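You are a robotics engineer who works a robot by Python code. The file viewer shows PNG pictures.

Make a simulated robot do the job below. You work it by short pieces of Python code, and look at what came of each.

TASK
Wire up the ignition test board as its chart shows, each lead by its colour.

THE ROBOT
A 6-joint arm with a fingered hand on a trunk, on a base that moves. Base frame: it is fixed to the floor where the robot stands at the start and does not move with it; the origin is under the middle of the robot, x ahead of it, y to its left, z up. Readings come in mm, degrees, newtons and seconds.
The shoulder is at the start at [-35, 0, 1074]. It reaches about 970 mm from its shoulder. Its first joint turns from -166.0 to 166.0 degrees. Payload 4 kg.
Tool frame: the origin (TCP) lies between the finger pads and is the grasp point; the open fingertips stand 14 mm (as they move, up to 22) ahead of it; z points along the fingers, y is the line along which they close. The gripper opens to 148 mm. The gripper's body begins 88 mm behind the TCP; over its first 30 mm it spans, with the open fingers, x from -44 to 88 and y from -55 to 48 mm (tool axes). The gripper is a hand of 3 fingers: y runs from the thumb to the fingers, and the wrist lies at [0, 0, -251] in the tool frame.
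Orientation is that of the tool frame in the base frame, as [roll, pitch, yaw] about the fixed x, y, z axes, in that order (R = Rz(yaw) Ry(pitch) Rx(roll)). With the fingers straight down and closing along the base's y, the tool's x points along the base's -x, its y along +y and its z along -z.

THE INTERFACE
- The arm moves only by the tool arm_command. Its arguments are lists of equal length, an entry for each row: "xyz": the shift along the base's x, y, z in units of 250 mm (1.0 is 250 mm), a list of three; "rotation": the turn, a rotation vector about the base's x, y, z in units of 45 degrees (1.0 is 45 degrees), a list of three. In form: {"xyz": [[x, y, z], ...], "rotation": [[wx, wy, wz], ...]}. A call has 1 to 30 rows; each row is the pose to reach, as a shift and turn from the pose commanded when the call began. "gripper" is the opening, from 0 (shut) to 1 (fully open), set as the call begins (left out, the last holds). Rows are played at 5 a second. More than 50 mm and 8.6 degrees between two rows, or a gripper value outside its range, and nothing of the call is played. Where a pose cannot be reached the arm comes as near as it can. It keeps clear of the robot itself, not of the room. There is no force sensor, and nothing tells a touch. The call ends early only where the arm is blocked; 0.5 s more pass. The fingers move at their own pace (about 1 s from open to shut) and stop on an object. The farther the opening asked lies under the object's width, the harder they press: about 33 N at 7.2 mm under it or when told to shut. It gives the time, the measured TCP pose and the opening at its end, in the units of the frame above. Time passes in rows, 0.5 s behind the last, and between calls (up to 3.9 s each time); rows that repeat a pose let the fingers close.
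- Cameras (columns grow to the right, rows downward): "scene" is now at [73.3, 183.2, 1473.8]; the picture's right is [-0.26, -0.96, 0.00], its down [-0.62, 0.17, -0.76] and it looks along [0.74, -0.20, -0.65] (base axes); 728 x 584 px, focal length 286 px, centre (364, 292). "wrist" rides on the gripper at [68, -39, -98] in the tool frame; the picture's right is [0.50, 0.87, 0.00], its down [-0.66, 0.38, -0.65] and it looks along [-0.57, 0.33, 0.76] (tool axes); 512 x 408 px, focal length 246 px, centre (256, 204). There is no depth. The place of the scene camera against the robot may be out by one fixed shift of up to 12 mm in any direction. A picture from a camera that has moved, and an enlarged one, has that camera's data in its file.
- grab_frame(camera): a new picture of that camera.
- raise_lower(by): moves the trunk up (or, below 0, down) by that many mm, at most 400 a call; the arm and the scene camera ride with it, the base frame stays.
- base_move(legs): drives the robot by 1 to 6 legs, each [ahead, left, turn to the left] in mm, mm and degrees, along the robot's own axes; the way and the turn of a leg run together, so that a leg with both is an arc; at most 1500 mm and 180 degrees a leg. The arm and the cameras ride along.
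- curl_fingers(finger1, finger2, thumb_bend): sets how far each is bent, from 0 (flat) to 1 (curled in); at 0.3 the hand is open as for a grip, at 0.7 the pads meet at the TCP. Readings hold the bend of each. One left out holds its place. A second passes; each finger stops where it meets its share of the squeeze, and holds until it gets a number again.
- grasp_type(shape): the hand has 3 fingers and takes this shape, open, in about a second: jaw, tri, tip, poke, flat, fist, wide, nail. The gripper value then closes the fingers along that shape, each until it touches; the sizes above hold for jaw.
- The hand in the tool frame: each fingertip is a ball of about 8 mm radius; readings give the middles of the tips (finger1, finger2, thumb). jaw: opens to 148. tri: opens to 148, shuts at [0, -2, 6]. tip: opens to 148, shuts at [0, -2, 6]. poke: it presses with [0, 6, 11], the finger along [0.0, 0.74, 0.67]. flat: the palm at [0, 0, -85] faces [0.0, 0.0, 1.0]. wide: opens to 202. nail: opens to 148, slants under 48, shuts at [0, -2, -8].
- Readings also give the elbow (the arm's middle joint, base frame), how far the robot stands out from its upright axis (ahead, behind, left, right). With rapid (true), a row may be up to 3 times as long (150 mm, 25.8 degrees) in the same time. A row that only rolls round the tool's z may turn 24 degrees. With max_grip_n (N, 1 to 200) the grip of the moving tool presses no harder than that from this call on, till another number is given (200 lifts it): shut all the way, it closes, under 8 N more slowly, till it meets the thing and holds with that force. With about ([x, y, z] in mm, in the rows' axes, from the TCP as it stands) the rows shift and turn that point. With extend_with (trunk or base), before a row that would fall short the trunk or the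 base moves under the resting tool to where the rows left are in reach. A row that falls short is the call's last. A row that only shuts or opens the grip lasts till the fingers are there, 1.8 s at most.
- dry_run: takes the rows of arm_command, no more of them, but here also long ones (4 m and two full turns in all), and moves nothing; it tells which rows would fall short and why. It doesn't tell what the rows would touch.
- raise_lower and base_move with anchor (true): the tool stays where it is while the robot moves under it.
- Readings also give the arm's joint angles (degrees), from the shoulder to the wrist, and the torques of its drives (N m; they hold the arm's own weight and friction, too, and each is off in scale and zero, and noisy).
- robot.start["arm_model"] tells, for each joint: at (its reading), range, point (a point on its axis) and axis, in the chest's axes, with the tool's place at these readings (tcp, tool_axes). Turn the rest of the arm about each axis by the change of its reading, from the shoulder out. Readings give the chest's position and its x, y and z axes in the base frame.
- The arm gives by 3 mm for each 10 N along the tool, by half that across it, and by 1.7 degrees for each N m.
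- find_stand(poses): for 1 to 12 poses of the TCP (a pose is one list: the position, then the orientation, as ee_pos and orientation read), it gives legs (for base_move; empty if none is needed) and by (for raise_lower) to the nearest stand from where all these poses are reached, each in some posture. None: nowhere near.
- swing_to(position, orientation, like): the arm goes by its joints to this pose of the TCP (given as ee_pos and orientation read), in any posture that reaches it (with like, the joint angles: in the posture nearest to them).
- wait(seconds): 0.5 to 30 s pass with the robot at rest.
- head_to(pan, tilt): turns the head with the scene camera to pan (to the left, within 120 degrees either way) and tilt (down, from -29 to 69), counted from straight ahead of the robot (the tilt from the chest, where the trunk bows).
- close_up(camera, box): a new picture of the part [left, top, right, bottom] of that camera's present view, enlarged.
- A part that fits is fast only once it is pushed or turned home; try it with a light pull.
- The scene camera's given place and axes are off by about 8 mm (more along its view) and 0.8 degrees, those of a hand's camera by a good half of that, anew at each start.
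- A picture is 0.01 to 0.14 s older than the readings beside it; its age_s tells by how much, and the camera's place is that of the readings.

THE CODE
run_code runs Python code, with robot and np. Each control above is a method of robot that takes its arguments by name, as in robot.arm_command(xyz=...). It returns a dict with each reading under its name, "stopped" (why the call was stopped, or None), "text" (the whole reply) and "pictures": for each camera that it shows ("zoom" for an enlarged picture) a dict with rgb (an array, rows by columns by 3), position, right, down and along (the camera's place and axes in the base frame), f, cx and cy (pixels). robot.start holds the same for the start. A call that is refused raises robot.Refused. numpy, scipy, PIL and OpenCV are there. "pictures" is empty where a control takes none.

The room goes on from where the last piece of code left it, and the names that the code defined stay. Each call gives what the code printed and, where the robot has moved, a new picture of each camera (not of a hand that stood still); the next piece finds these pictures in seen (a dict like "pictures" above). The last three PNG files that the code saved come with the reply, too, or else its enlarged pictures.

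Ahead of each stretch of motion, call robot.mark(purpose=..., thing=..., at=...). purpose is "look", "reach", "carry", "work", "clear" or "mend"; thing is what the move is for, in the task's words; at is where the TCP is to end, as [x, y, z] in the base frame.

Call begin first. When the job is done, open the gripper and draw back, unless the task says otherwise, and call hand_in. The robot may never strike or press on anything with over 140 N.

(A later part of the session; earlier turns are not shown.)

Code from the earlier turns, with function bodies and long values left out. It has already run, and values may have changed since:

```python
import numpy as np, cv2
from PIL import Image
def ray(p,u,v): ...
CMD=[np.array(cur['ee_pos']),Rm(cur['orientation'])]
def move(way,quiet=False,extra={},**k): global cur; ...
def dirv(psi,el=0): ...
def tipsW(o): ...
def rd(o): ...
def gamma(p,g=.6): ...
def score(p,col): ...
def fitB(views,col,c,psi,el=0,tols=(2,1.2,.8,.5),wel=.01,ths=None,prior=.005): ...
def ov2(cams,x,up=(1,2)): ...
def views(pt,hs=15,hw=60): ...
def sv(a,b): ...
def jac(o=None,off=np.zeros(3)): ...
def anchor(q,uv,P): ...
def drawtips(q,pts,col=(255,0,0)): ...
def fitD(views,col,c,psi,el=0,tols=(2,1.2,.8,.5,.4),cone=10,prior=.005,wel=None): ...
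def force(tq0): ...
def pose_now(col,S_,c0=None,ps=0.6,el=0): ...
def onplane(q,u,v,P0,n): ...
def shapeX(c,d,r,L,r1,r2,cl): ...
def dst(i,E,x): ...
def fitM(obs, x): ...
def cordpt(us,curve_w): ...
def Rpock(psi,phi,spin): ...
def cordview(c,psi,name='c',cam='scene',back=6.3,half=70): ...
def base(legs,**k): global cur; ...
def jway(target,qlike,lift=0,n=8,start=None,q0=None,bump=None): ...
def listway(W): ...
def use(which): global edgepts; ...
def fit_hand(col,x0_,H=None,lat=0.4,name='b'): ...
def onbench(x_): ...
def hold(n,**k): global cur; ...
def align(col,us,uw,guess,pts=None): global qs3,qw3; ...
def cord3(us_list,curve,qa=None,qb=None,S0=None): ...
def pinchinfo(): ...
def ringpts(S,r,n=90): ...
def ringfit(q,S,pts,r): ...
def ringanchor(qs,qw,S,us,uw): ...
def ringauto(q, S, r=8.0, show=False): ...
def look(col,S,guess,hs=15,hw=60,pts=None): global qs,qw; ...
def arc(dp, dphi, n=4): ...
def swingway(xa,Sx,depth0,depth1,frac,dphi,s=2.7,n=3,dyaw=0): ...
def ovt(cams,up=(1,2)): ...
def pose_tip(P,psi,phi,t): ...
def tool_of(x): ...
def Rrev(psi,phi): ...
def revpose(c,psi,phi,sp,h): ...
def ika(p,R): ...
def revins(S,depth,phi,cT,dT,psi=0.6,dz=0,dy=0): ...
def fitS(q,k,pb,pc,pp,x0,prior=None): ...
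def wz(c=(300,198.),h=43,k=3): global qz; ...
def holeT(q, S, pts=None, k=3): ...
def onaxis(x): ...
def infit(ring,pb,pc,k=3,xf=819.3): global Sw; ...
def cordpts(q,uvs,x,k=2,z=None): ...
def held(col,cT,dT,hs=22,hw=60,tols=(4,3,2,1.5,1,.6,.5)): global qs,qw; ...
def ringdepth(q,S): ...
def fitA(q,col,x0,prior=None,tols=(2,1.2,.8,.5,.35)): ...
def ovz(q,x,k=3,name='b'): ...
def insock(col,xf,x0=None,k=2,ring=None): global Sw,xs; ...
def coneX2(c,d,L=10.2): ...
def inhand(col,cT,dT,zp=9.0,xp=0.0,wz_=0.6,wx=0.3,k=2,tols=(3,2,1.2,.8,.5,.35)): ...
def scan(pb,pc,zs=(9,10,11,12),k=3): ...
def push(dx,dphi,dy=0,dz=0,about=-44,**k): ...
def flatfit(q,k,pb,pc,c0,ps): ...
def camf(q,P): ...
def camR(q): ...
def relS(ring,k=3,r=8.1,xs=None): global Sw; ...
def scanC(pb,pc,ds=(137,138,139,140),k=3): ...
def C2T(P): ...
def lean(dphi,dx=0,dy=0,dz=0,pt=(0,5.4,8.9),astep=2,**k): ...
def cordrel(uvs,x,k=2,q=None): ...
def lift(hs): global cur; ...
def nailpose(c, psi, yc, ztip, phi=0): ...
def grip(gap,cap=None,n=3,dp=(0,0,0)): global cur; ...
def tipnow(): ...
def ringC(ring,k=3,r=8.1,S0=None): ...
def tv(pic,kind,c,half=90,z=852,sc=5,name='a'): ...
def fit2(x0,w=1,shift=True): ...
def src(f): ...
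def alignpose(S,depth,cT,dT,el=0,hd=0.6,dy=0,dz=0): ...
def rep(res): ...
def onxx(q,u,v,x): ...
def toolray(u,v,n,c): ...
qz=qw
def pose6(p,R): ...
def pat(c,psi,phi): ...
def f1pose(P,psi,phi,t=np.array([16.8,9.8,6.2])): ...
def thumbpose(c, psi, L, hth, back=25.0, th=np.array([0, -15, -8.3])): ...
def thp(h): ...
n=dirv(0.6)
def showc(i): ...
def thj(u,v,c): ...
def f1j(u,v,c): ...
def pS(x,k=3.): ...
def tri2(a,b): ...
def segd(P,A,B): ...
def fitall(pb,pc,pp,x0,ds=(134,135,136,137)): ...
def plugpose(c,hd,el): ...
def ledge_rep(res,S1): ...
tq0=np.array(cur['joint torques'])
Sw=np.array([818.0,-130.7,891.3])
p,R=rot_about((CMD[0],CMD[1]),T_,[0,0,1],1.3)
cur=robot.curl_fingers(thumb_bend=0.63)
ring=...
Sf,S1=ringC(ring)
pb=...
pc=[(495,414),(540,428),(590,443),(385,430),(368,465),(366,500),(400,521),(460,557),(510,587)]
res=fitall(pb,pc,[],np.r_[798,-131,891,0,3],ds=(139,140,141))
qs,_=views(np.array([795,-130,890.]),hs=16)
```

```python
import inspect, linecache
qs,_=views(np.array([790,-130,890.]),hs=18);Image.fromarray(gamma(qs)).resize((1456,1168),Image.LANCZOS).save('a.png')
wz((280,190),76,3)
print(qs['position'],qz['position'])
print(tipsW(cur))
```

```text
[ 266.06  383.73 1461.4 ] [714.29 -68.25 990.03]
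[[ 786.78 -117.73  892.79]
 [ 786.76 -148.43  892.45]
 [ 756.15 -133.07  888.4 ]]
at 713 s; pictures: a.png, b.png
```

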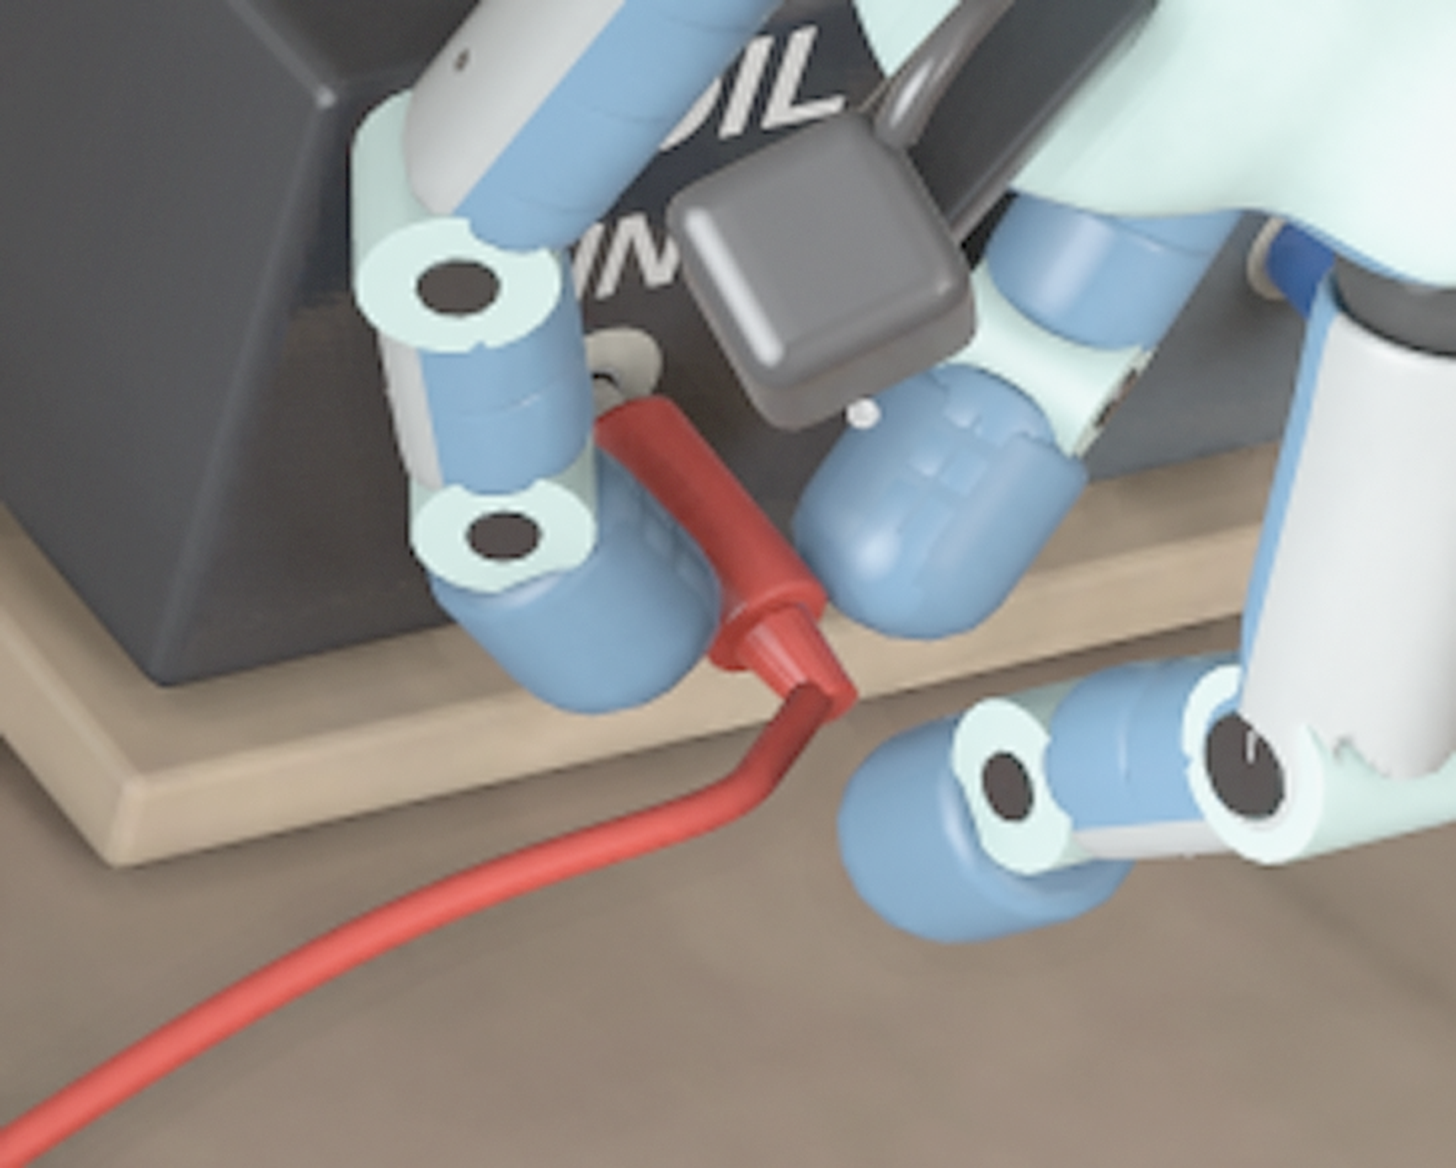

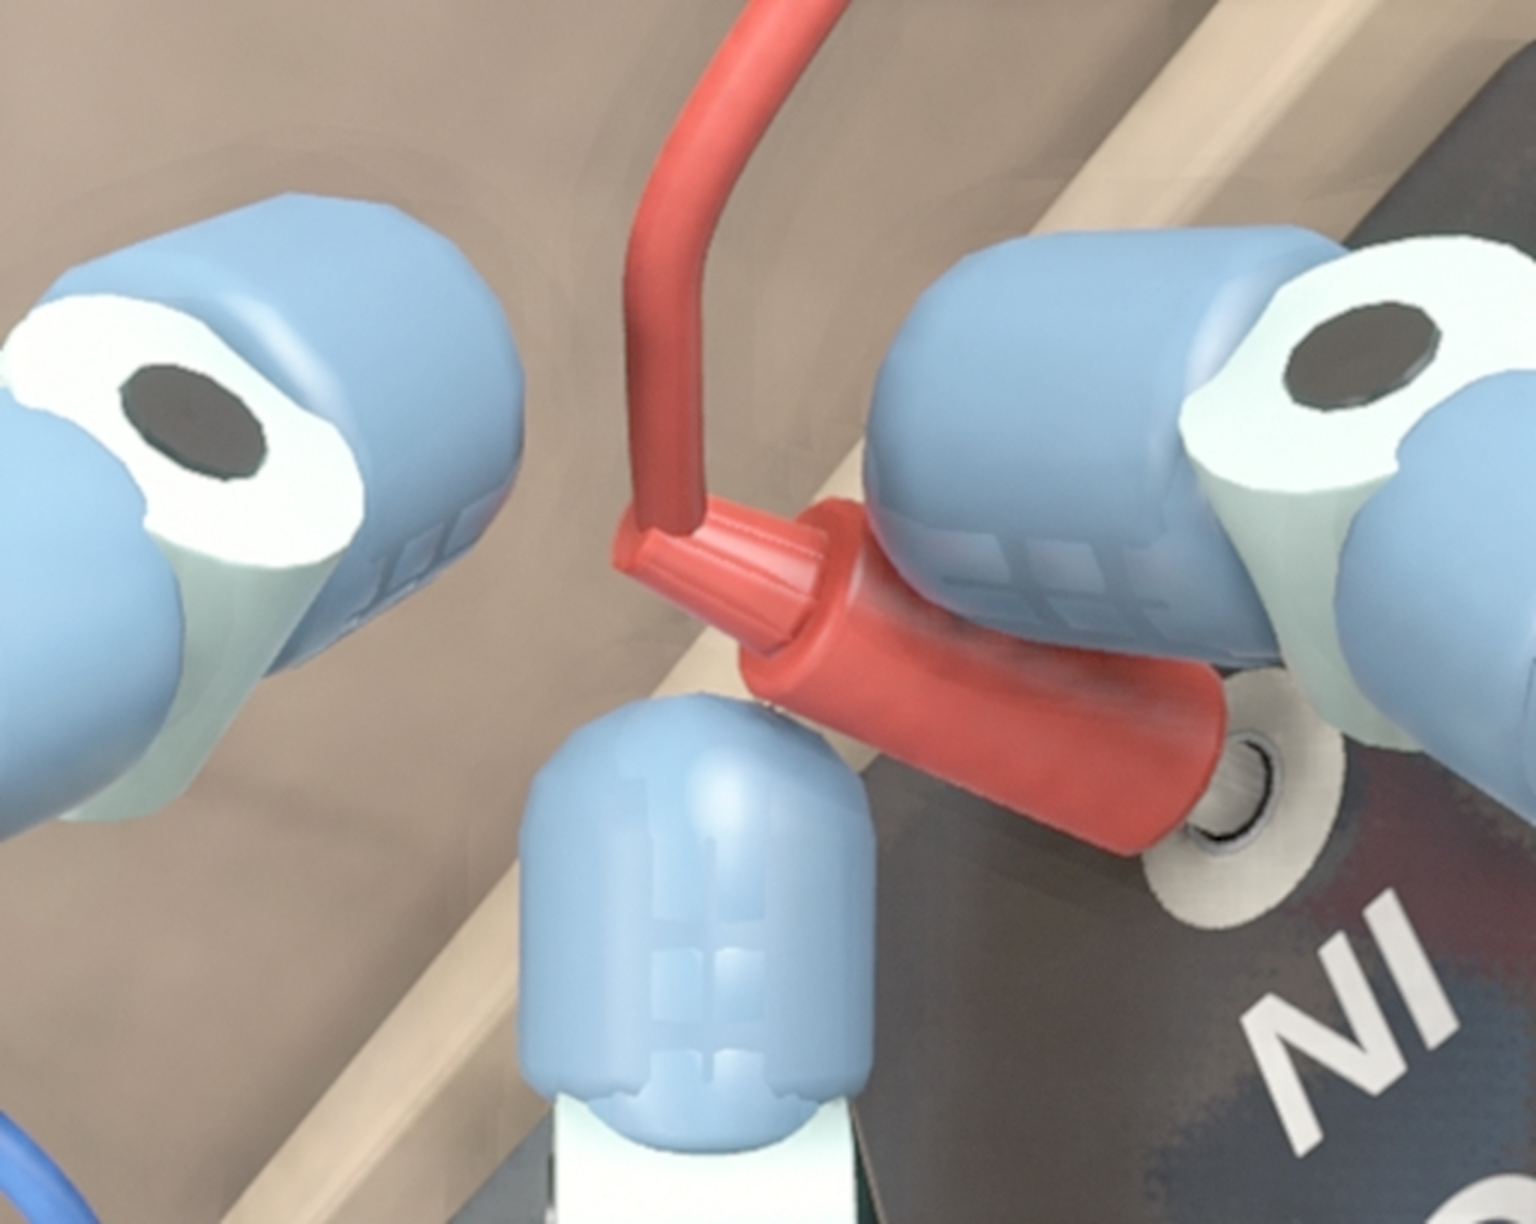

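```python
ring=[(1143,862),(1152,895),(1178,920),(1215,929),(1260,916),(1300,880),(1330,830),(1344,775),(1342,735),(1280,668),(1250,671)]
Sf,S1=ringC(ring)
print(C2T(Sf),C2T(S1))
a,b=tri2(ray(qs,607/2,385/2),ray(qz,1243/3,797/3));print('ring',a,b)
c,d=tri2(ray(qs,836/2,703/2),ray(qz,642/3,535/3));print('cone',c,d, (c-a),(d-b))
# shift scene so ring matches Sf
for Sx in (Sf,S1,Sw):
    o_,d_=ray(qs,607/2,385/2);sh=Sx-(o_+d_*((Sx-o_)@d_))
    o2,d2=ray(qs,836/2,703/2)
    c,d=tri2((o2+sh,d2),ray(qz,642/3,535/3));print(c-Sx,d-Sx,C2T(d))
pb=[(800,517),(815,503),(838,497),(860,503),(1200,667),(1220,690),(1227,715),(1220,755),(1200,800),(1170,838),(1140,855),(1120,853),(1000,803),(900,760),(800,717),(755,695),(740,670),(740,648)]
pc=[(715,497),(760,508),(795,517),(632,510),(616,535),(614,565),(660,594),(710,624)]
res=fitall(pb,pc,[],np.r_[798,-131,891,0,3],ds=(139,140,141))
for r_ in res: d=dirv(r_[3],r_[4]);print(r_[:3]+22.2*d-Sf,'cone end tool',C2T(r_[:3]-23.2*d))
```

```text
ring free [ 816.9  -130.1   893.44] 0.29 cam [ 42.31   2.63 147.94] | on old depth [ 818.49 -131.05  892.05] cam [ 42.99   2.74 150.16]
[ 1.59 37.8  11.1 ] [ 0.62 39.15 12.71]
ring [ 806.26 -123.41  903.14] [ 806.51 -123.5   903.47]
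cone [ 778.22 -136.11  883.46] [ 779.16 -135.16  883.43] [-28.04 -12.7  -19.68] [-27.36 -11.65 -20.04]
[-36.2   -5.1  -11.33] [-36.96  -5.87 -11.31] [-3.62 -0.53 16.73]
[-37.46  -3.93 -10.04] [-38.49  -4.98 -10.01] [-3.68 -0.49 16.83]
[-34.62  -6.81 -13.25] [-35.6   -7.81 -13.21] [-6.2   1.26 21.1 ]
None 0 [ 798.8 -131.   890.6    1.6    6.5] 0.119 depth 142.4 tool [ 1.  19.5 11.2] yaw 0.6 pitch 2.1 z@y6 10.7 tip [ 820.9 -130.4  893.1]
None 0 [ 798.8 -131.   890.6    1.6    6.5] 0.119 depth 142.4 tool [ 1.  19.5 11.2] yaw 0.6 pitch 2.1 z@y6 10.7 tip [ 820.9 -130.4  893.1]
139 0 [ 796.9 -129.5  892.9   -1.     2.1] 0.142 depth 139.1 tool [ 2.5 18.   8.6] yaw -2.0 pitch 6.5 z@y6 7.3 tip [ 819.1 -129.9  893.7]
140 0 [ 797.5 -130.   892.2   -0.3    3.3] 0.129 depth 140.0 tool [ 2.  18.4  9.4] yaw -1.3 pitch 5.3 z@y6 8.2 tip [ 819.6 -130.1  893.5]
141 0 [ 798.  -130.4  891.5    0.4    4.5] 0.121 depth 141.0 tool [ 1.6 18.9 10.1] yaw -0.6 pitch 4.1 z@y6 9.2 tip [ 820.2 -130.3  893.3]
[ 3.98 -0.34 -0.35] cone end tool [ 0.74 -3.69 10.38]
[ 3.98 -0.34 -0.35] cone end tool [ 0.74 -3.69 10.38]
[2.17 0.18 0.29] cone end tool [ 3.29 -5.08  6.  ]
[ 2.73 -0.01  0.05] cone end tool [ 2.57 -4.69  7.23]
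[ 3.26 -0.18 -0.17] cone end tool [ 1.85 -4.28  8.47]
at 713 s; pictures: none, as the robot has not moved
```

```python
robot.mark(purpose='work',thing='red plug into COIL IN',at=[float(a) for a in CMD[0]+[14,0,-1]])
o=move([(CMD[0]+10*n+[0,0.4,-1.0],R)],step=3.4);print('F',force(tq0));rd(cur)
wz((280,190),60,3)
```

```text
t 713.8 pos [788.3, -130.2, 896.5] err [-3.18 -0.4  -0.22] aerr [-0.    0.09 -0.15] 
 q [30.8, 50.5, 0.0, 52.4, 10.4, 61.8, -35.3] tips [[14.8, 9.8, 5.7], [-15.9, 9.2, 6.0], [0.2, -22.0, 6.1]] [0.65, 0.65, 0.63] base [200.5, 203.5, 0.4] chest [133.9, 203.1, 1079.8]
F [ 1.3 -0.   0.4]
713.8 [0.65, 0.65, 0.63] [[14.8, 9.8, 5.7], [-15.9, 9.2, 6.0], [0.2, -22.0, 6.1]]
at 714 s; pictures: scene, wrist, b.png
```

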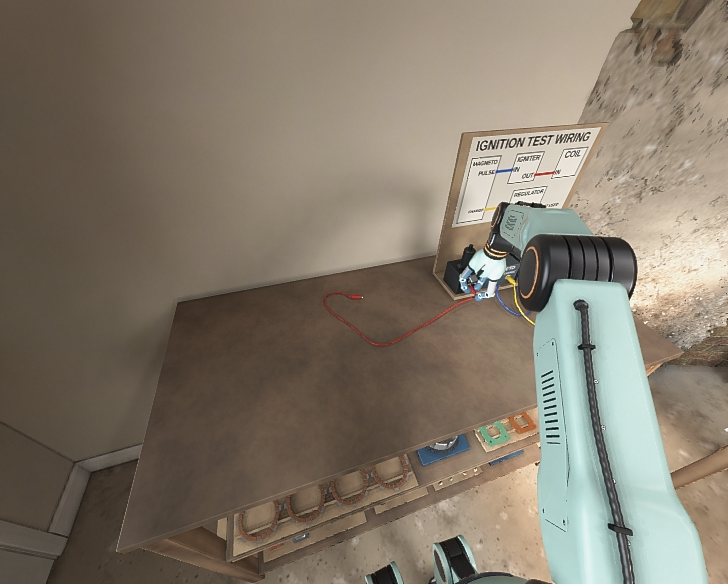

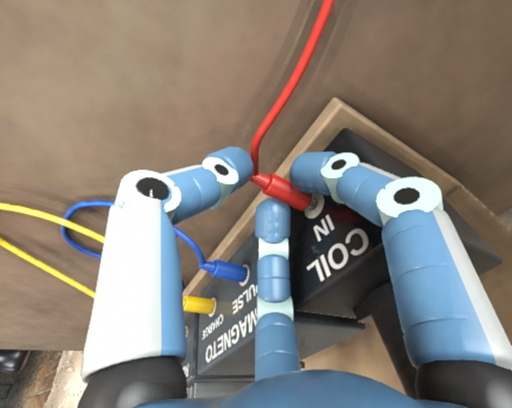

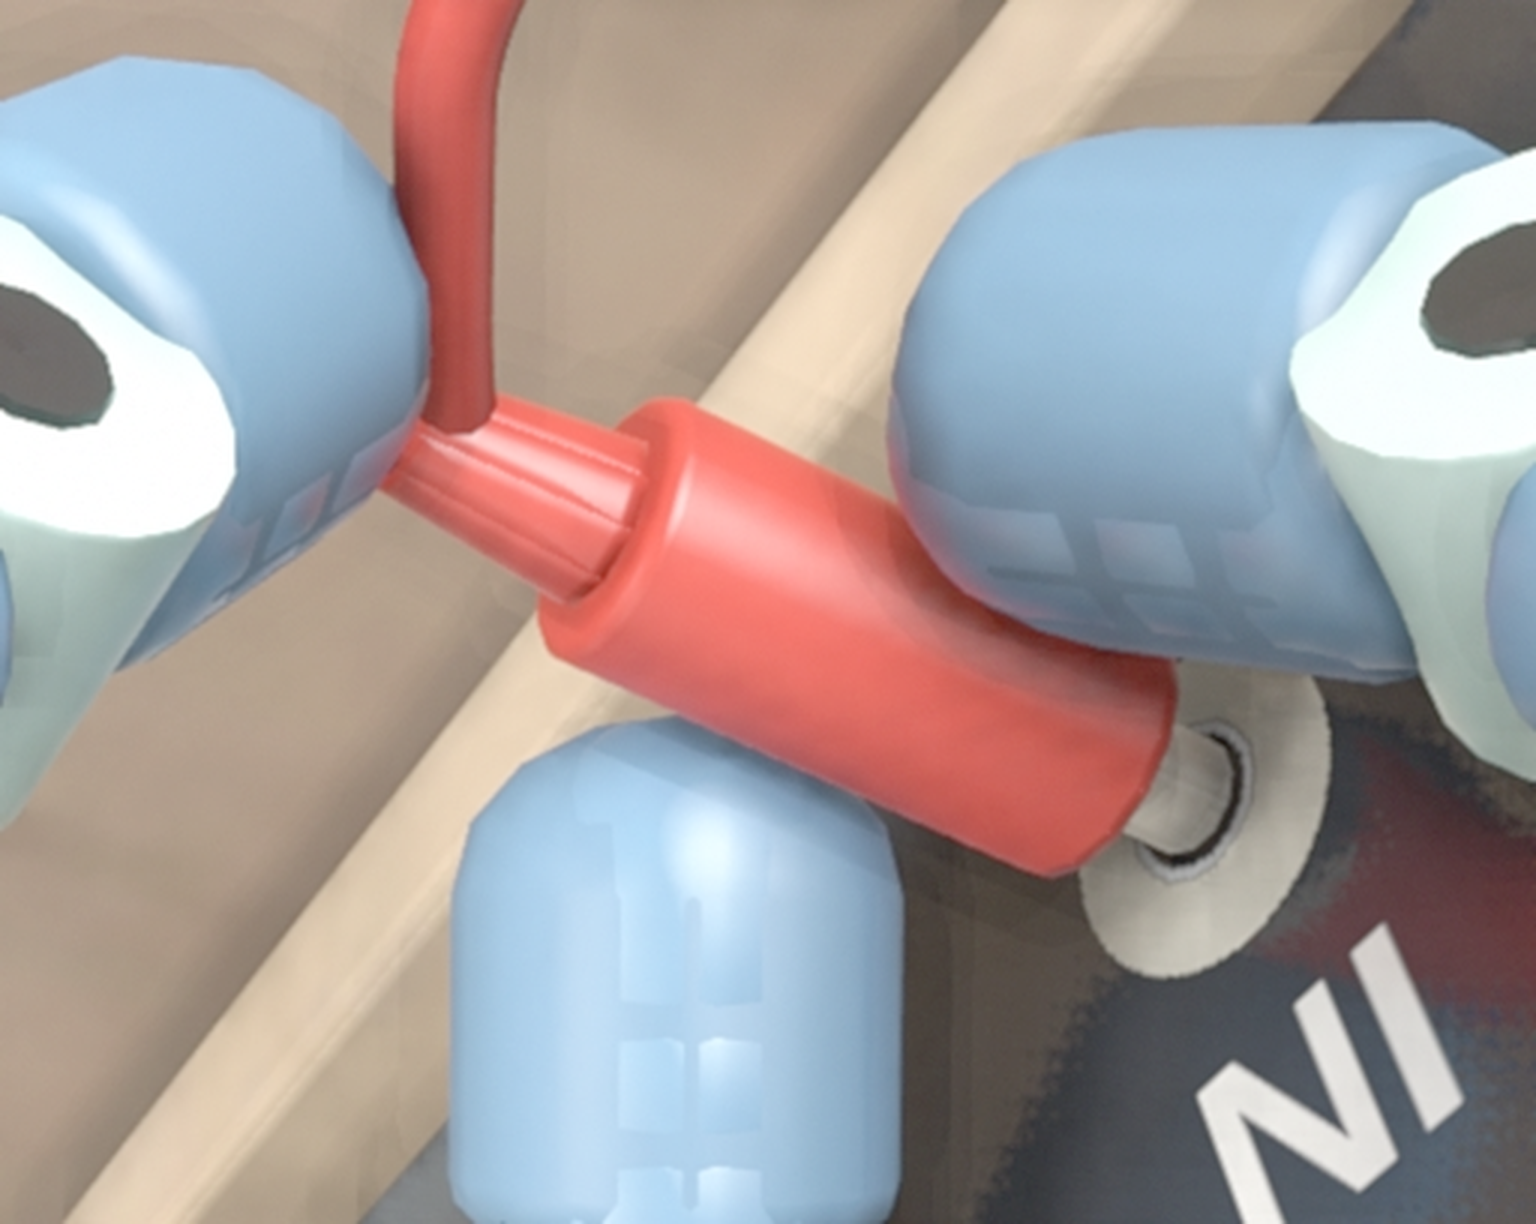

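```python
ring=[(1080,885),(1090,930),(1120,965),(1165,978),(1220,962),(1272,918),(1312,855),(1331,780),(1330,730),(1312,680)]
Sf,S1=ringC(ring)
pb=[(622,422),(645,403),(672,397),(700,405),(780,447),(870,495),(1175,670),(1178,710),(1168,760),(1140,815),(1105,857),(1072,874),(1045,875),(950,838),(850,793),(750,747),(650,700),(555,655),(540,630),(540,600)]
pc=[(505,396),(560,413),(612,428),(390,495),(450,535),(510,572)]
res=fitall(pb,pc,[],np.r_[798,-131,891,0,3],ds=(135,136,137,138))
for r_ in res: d=dirv(r_[3],r_[4]);print(r_[:3]+22.2*d-Sf,'cone end tool',C2T(r_[:3]-23.2*d))
print(C2T(Sf),R.T@n)
```

```text
ring free [ 815.92 -129.65  893.84] 0.45 cam [ 33.57   0.74 143.29] | on old depth [ 818.15 -131.19  891.76] cam [ 34.39   0.95 146.6 ]
None 0 [ 797.8 -130.5  890.5    3.5   10.7] 0.102 depth 138.0 tool [0.5 9.6 9.3] yaw 2.3 pitch -2.2 z@y6 9.5 tip [ 819.6 -129.2  894.7]
None 0 [ 797.8 -130.5  890.5    3.5   10.7] 0.102 depth 138.0 tool [0.5 9.6 9.3] yaw 2.3 pitch -2.2 z@y6 9.5 tip [ 819.6 -129.2  894.7]
135 0 [ 796.4 -129.1  892.7   -0.7    3.8] 0.145 depth 135.1 tool [1.9 8.5 7. ] yaw -1.8 pitch 4.7 z@y6 6.8 tip [ 818.5 -129.4  894.2]
136 0 [ 796.8 -129.6  892.     0.4    5.7] 0.124 depth 136.1 tool [1.4 8.9 7.8] yaw -0.7 pitch 2.8 z@y6 7.7 tip [ 818.9 -129.4  894.2]
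137 0 [ 797.3 -130.   891.2    1.9    8. ] 0.109 depth 137.0 tool [1.  9.3 8.6] yaw 0.8 pitch 0.4 z@y6 8.6 tip [ 819.3 -129.3  894.3]
138 0 [ 797.8 -130.5  890.5    3.5   10.7] 0.1 depth 138.0 tool [0.5 9.6 9.4] yaw 2.4 pitch -2.2 z@y6 9.5 tip [ 819.6 -129.2  894.7]
[3.66 0.48 0.82] cone end tool [ -0.43 -13.56  10.23]
[3.66 0.48 0.82] cone end tool [ -0.43 -13.56  10.23]
[2.58 0.24 0.32] cone end tool [  2.61 -14.61   5.13]
[3.02 0.22 0.34] cone end tool [  1.69 -14.29   6.68]
[3.39 0.32 0.51] cone end tool [  0.65 -13.95   8.4 ]
[3.67 0.48 0.82] cone end tool [ -0.45 -13.56  10.26]
[ 1.   28.01  8.75] [-0.01  0.99  0.15]
at 714 s; pictures: none, as the robot has not moved
```

```python
o=move([(CMD[0]+3*n+[0,0.1,0],R)],step=1.6);print('F',force(tq0));rd(cur)
wz((280,190),60,3)
```

```text
t 714.5 pos [790.2, -131.9, 898.1] err [-4.28 -2.23  1.38] aerr [-0.    0.09 -0.15] 
 q [30.7, 51.0, 0.0, 51.3, 10.3, 62.4, -35.0] tips [[14.8, 9.8, 5.7], [-15.9, 9.2, 6.0], [0.1, -23.9, 6.9]] [0.65, 0.65, 0.63] base [200.4, 203.5, 0.4] chest [133.7, 203.2, 1079.8]
F [ 2.9 -0.1  1. ]
714.5 [0.65, 0.65, 0.63] [[14.8, 9.8, 5.7], [-15.9, 9.2, 6.0], [0.1, -23.9, 6.9]]
at 714 s; pictures: scene, wrist, b.png
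```

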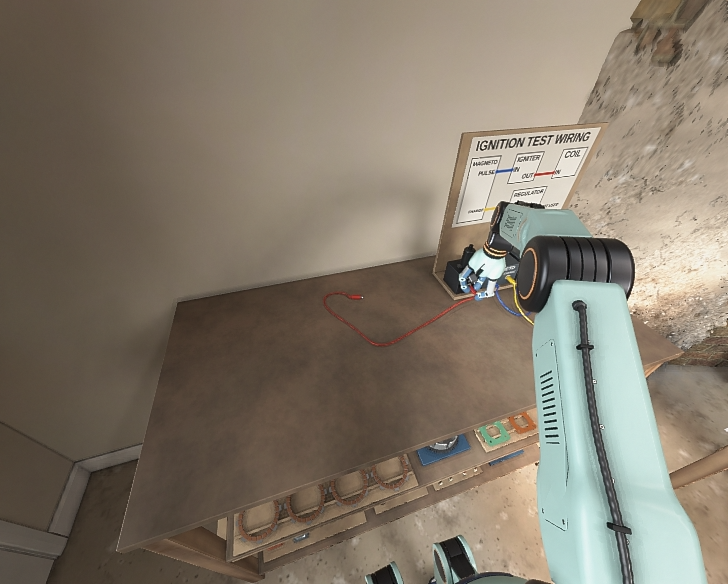

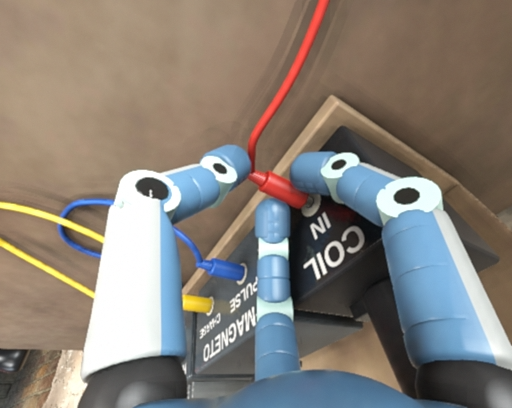

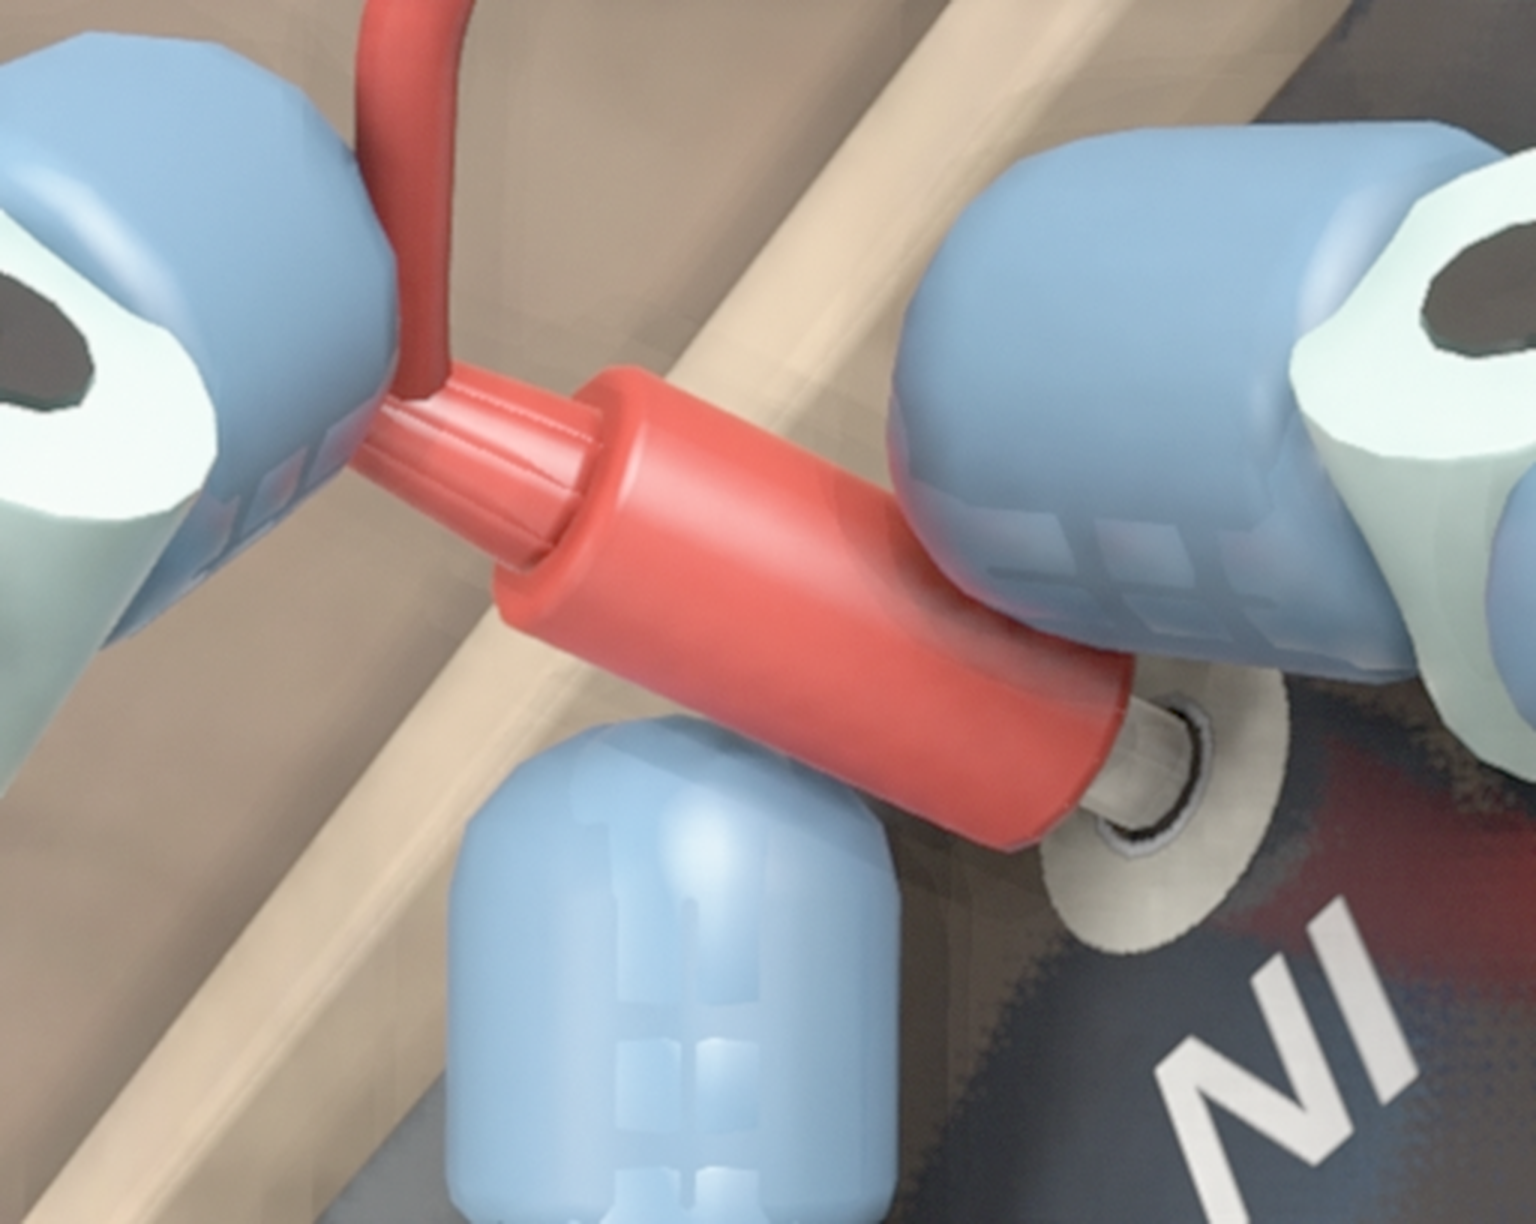

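```python
ring=[(1041,860),(1051,905),(1080,940),(1125,954),(1180,938),(1232,892),(1272,828),(1289,755),(1288,705),(1275,672)]
Sf,S1=ringC(ring)
pb=[(578,390),(600,372),(628,365),(655,373),(740,419),(860,482),(1134,665),(1131,700),(1120,740),(1095,790),(1062,832),(1030,849),(1003,850),(900,808),(800,762),(700,715),(600,668),(510,627),(496,600),(497,570)]
pc=[(460,364),(515,381),(568,396),(356,474),(410,508),(470,546)]
res=fitall(pb,pc,[],np.r_[798,-131,891,0,3],ds=(134,135,136,137))
for r_ in res: d=dirv(r_[3],r_[4]);print(r_[:3]+22.2*d-Sf,'cone end tool',C2T(r_[:3]-23.2*d))
print(C2T(Sf))
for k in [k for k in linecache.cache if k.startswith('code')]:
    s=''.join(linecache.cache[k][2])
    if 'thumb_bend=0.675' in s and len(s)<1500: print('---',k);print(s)
```

```text
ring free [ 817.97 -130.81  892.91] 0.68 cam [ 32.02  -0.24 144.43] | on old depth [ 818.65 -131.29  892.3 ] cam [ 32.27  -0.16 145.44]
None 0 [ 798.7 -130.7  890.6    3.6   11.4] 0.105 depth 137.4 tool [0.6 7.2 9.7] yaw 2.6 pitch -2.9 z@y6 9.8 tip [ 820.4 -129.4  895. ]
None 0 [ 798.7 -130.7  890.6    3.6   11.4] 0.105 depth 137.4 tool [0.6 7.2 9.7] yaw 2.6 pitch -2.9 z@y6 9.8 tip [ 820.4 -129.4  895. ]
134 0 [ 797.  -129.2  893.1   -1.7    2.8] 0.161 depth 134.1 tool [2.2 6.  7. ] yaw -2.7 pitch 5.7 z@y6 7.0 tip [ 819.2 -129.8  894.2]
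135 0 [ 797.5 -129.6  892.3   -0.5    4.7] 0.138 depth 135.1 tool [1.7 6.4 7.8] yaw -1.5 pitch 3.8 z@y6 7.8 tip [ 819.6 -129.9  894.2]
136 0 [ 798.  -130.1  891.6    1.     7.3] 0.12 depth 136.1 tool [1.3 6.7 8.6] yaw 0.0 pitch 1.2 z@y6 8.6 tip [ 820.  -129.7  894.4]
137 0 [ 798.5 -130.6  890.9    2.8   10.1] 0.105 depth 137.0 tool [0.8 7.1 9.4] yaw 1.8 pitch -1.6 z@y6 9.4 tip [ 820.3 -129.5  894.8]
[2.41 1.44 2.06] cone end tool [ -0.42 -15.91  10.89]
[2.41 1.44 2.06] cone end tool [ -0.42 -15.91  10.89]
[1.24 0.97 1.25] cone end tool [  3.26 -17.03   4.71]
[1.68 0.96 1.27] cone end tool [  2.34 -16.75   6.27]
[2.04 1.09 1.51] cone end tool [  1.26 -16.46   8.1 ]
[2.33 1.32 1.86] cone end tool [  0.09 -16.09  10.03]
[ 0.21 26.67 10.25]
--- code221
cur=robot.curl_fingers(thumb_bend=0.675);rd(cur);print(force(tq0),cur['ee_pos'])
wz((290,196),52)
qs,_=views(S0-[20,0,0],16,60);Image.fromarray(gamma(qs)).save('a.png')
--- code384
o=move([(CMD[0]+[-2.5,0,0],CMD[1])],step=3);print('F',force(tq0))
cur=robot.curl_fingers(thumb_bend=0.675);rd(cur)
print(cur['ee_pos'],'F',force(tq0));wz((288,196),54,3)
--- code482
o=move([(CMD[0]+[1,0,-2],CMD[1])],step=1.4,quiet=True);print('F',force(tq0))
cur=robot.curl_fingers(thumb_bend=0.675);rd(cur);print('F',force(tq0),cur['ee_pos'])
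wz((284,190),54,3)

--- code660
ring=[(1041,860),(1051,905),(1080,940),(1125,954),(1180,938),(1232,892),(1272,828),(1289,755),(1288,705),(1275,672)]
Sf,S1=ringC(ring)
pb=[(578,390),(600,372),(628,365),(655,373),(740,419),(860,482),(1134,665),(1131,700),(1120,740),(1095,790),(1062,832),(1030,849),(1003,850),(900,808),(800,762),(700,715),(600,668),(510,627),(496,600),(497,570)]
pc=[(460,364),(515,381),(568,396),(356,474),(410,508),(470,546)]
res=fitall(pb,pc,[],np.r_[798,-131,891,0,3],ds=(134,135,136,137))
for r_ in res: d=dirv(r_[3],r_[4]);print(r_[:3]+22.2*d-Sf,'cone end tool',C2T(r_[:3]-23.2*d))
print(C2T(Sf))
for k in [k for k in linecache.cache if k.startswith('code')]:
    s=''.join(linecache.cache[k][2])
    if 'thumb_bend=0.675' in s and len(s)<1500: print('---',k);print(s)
at 714 s; pictures: none, as the robot has not moved
```

```python
cur=robot.curl_fingers(thumb_bend=0.66);rd(cur);print('F',force(tq0),cur['ee_pos'])
wz((280,190),60,3)
```

```text
715.7 [0.65, 0.65, 0.65] [[14.8, 9.8, 5.7], [-15.9, 9.2, 6.0], [-0.2, -12.1, 2.3]]
F [10.2  0.4  2.4] [786.4, -131.1, 897.6]
at 716 s; pictures: scene, wrist, b.png
```

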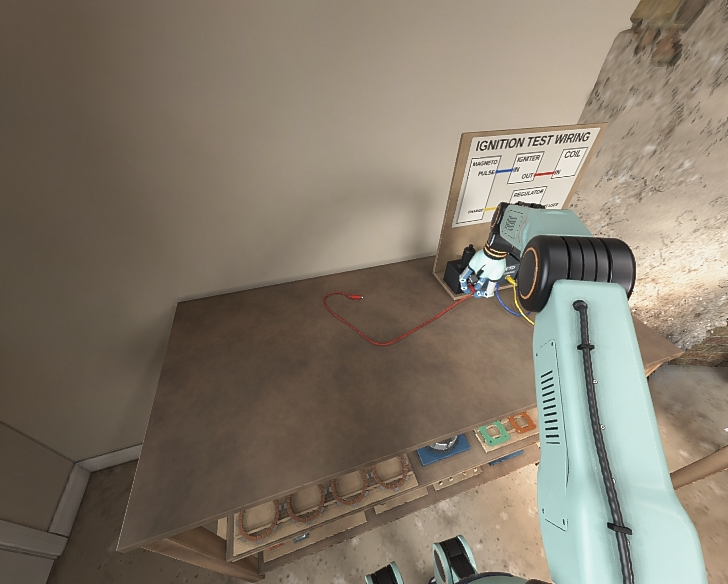

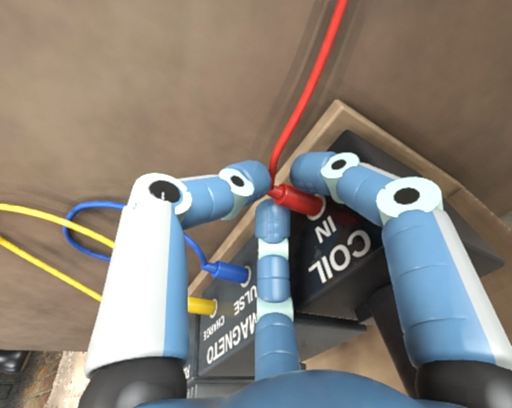

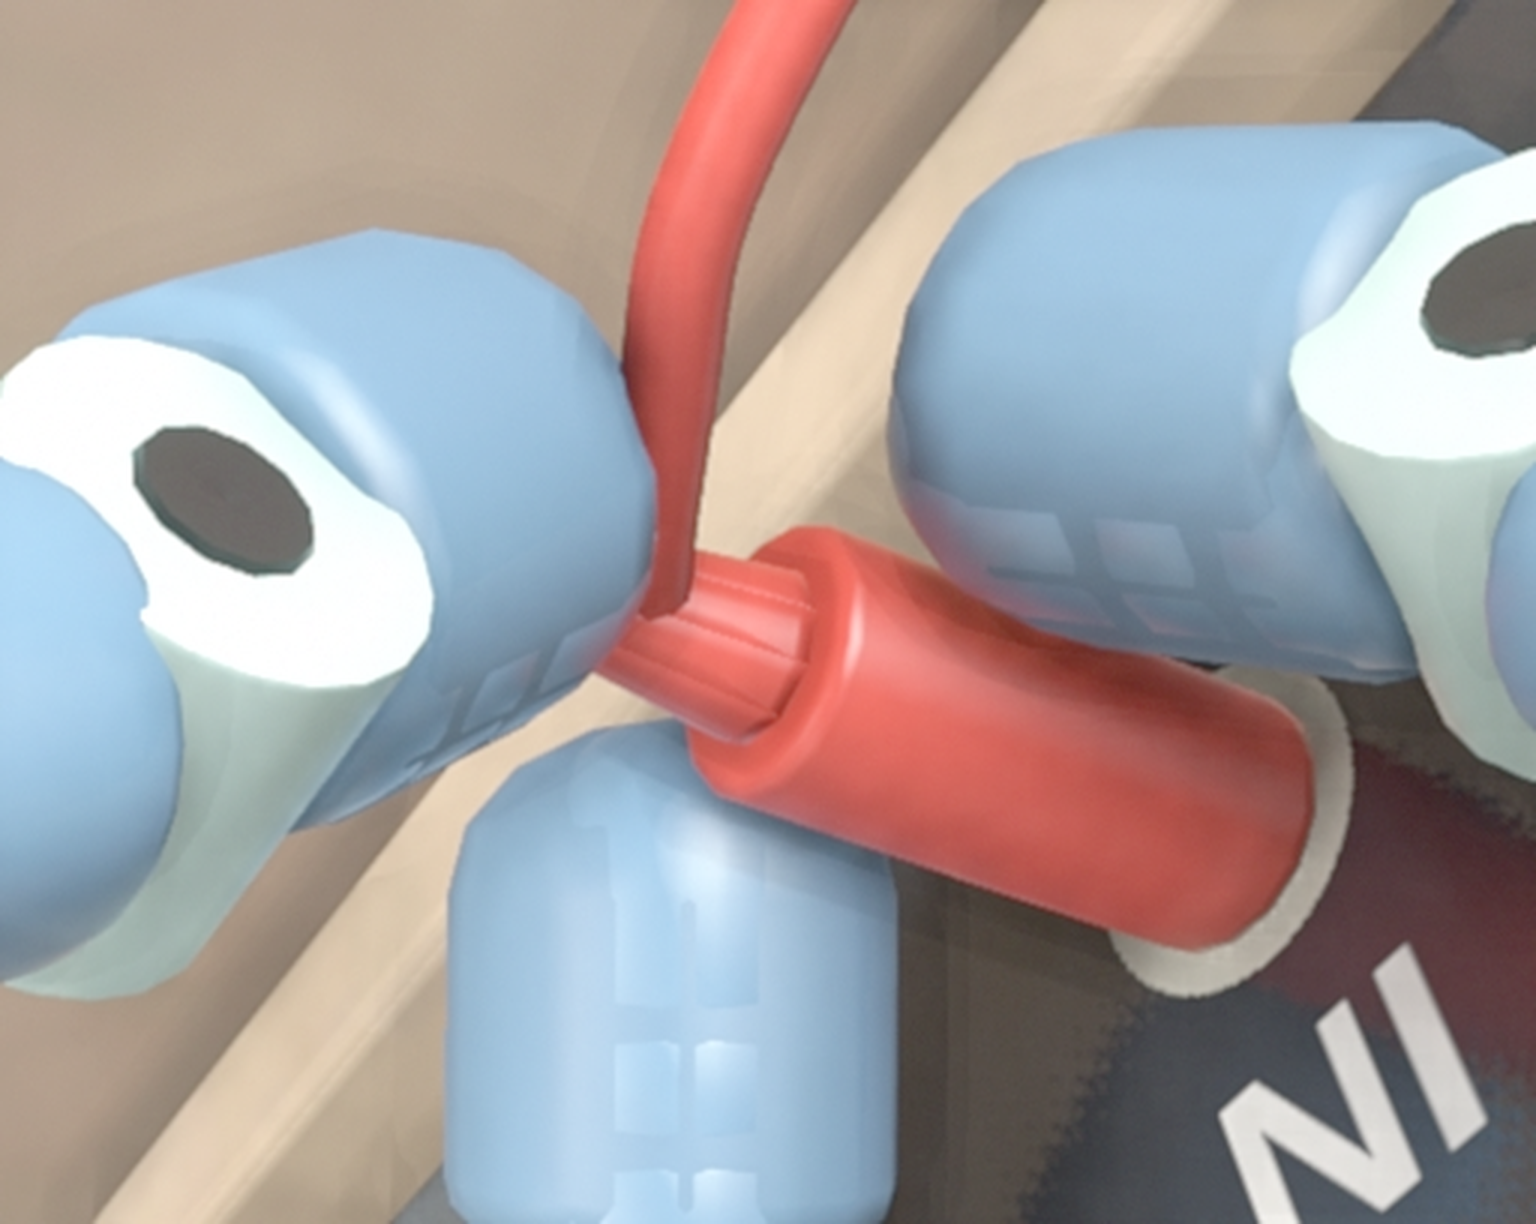

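```python
ring=[(1111,932),(1125,965),(1152,989),(1192,998),(1245,981),(1297,935),(1335,870),(1353,795),(1352,745),(1335,697),(1305,673)]
Sf,S1=ringC(ring)
pb=[(758,552),(785,532),(815,526),(845,533),(930,567),(1230,680),(1285,708),(1306,740),(1313,780),(1305,835),(1278,895),(1240,935),(1200,950),(1170,947),(1080,917),(980,883),(880,848),(780,817),(715,793),(694,765),(690,730)]
pc=[(700,549),(745,558),(600,675),(640,699),(680,720)]
res=fitall(pb,pc,[],np.r_[805,-131,893,0,0],ds=(134,135,136,137))
for r_ in res: d=dirv(r_[3],r_[4]);print(r_[:3]+22.2*d-Sf,r_[:3]+22.2*d-S1,'cone end tool',C2T(r_[:3]-23.2*d))
print(C2T(Sf))
qs,_=views(np.array([800,-130,890.]),hs=16);Image.fromarray(gamma(qs)).resize((1092,876),Image.LANCZOS).save('a.png')
```

```text
ring free [ 818.03 -131.17  891.68] 0.32 cam [ 35.21   1.74 145.57] | on old depth [ 818.04 -131.19  891.66] cam [ 35.2    1.73 145.6 ]
None 0 [ 804.3 -130.9  892.5    1.8   -0.4] 0.073 depth 138.7 tool [ 0.5 17.1  7.1] yaw 0.8 pitch 8.6 z@y6 5.4 tip [ 826.5 -130.2  892.3]
None 0 [ 804.3 -130.9  892.5    1.8   -0.4] 0.073 depth 138.7 tool [ 0.5 17.1  7.1] yaw 0.8 pitch 8.6 z@y6 5.4 tip [ 826.5 -130.2  892.3]
134 0 [ 801.7 -128.7  895.8   -2.    -6.1] 0.146 depth 134.1 tool [ 2.7 15.   3.5] yaw -3.2 pitch 14.3 z@y6 1.2 tip [ 823.8 -129.5  893.4]
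135 0 [ 802.3 -129.1  895.1   -1.3   -5. ] 0.124 depth 135.1 tool [ 2.2 15.5  4.2] yaw -2.4 pitch 13.2 z@y6 2.0 tip [ 824.4 -129.6  893.1]
136 0 [ 802.8 -129.6  894.4   -0.5   -3.9] 0.104 depth 136.1 tool [ 1.7 15.9  5. ] yaw -1.6 pitch 12.1 z@y6 2.9 tip [ 824.9 -129.8  892.9]
137 0 [ 803.3 -130.1  893.7    0.3   -2.6] 0.087 depth 137.0 tool [ 1.3 16.3  5.8] yaw -0.7 pitch 10.8 z@y6 3.8 tip [ 825.5 -129.9  892.7]
[8.45 1.01 0.67] [8.45 1.02 0.69] cone end tool [ 0.15 -5.85  3.6 ]
[8.45 1.01 0.67] [8.45 1.02 0.69] cone end tool [ 0.15 -5.85  3.6 ]
[5.73 1.7  1.72] [5.72 1.71 1.74] cone end tool [ 3.91 -7.42 -2.26]
[6.33 1.53 1.46] [6.32 1.54 1.49] cone end tool [ 3.14 -7.1  -1.06]
[6.92 1.36 1.21] [6.91 1.38 1.24] cone end tool [ 2.37 -6.78  0.14]
[7.49 1.23 1.01] [7.48 1.24 1.03] cone end tool [ 1.56 -6.45  1.4 ]
[-0.1  30.56  9.85]
at 716 s; pictures: a.png
```

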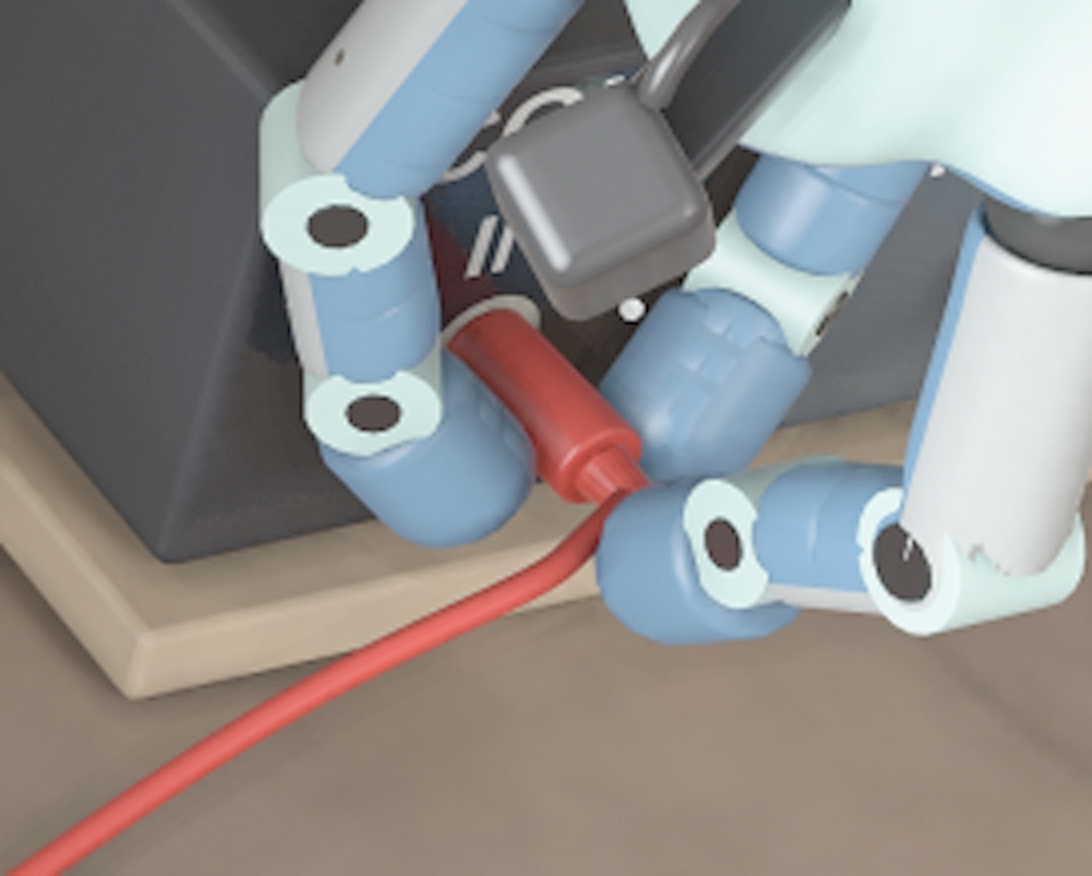

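```python
cur=robot.curl_fingers(thumb_bend=0.675);rd(cur);print('F',force(tq0),cur['ee_pos'])
wz((280,190),60,3)
```

```text
717.0 [0.65, 0.65, 0.63] [[14.8, 9.8, 5.7], [-15.9, 9.2, 6.0], [0.5, -14.9, 2.1]]
F [ 6.3 -0.4  1.6] [788.6, -131.3, 896.3]
at 717 s; pictures: scene, wrist, b.png
```

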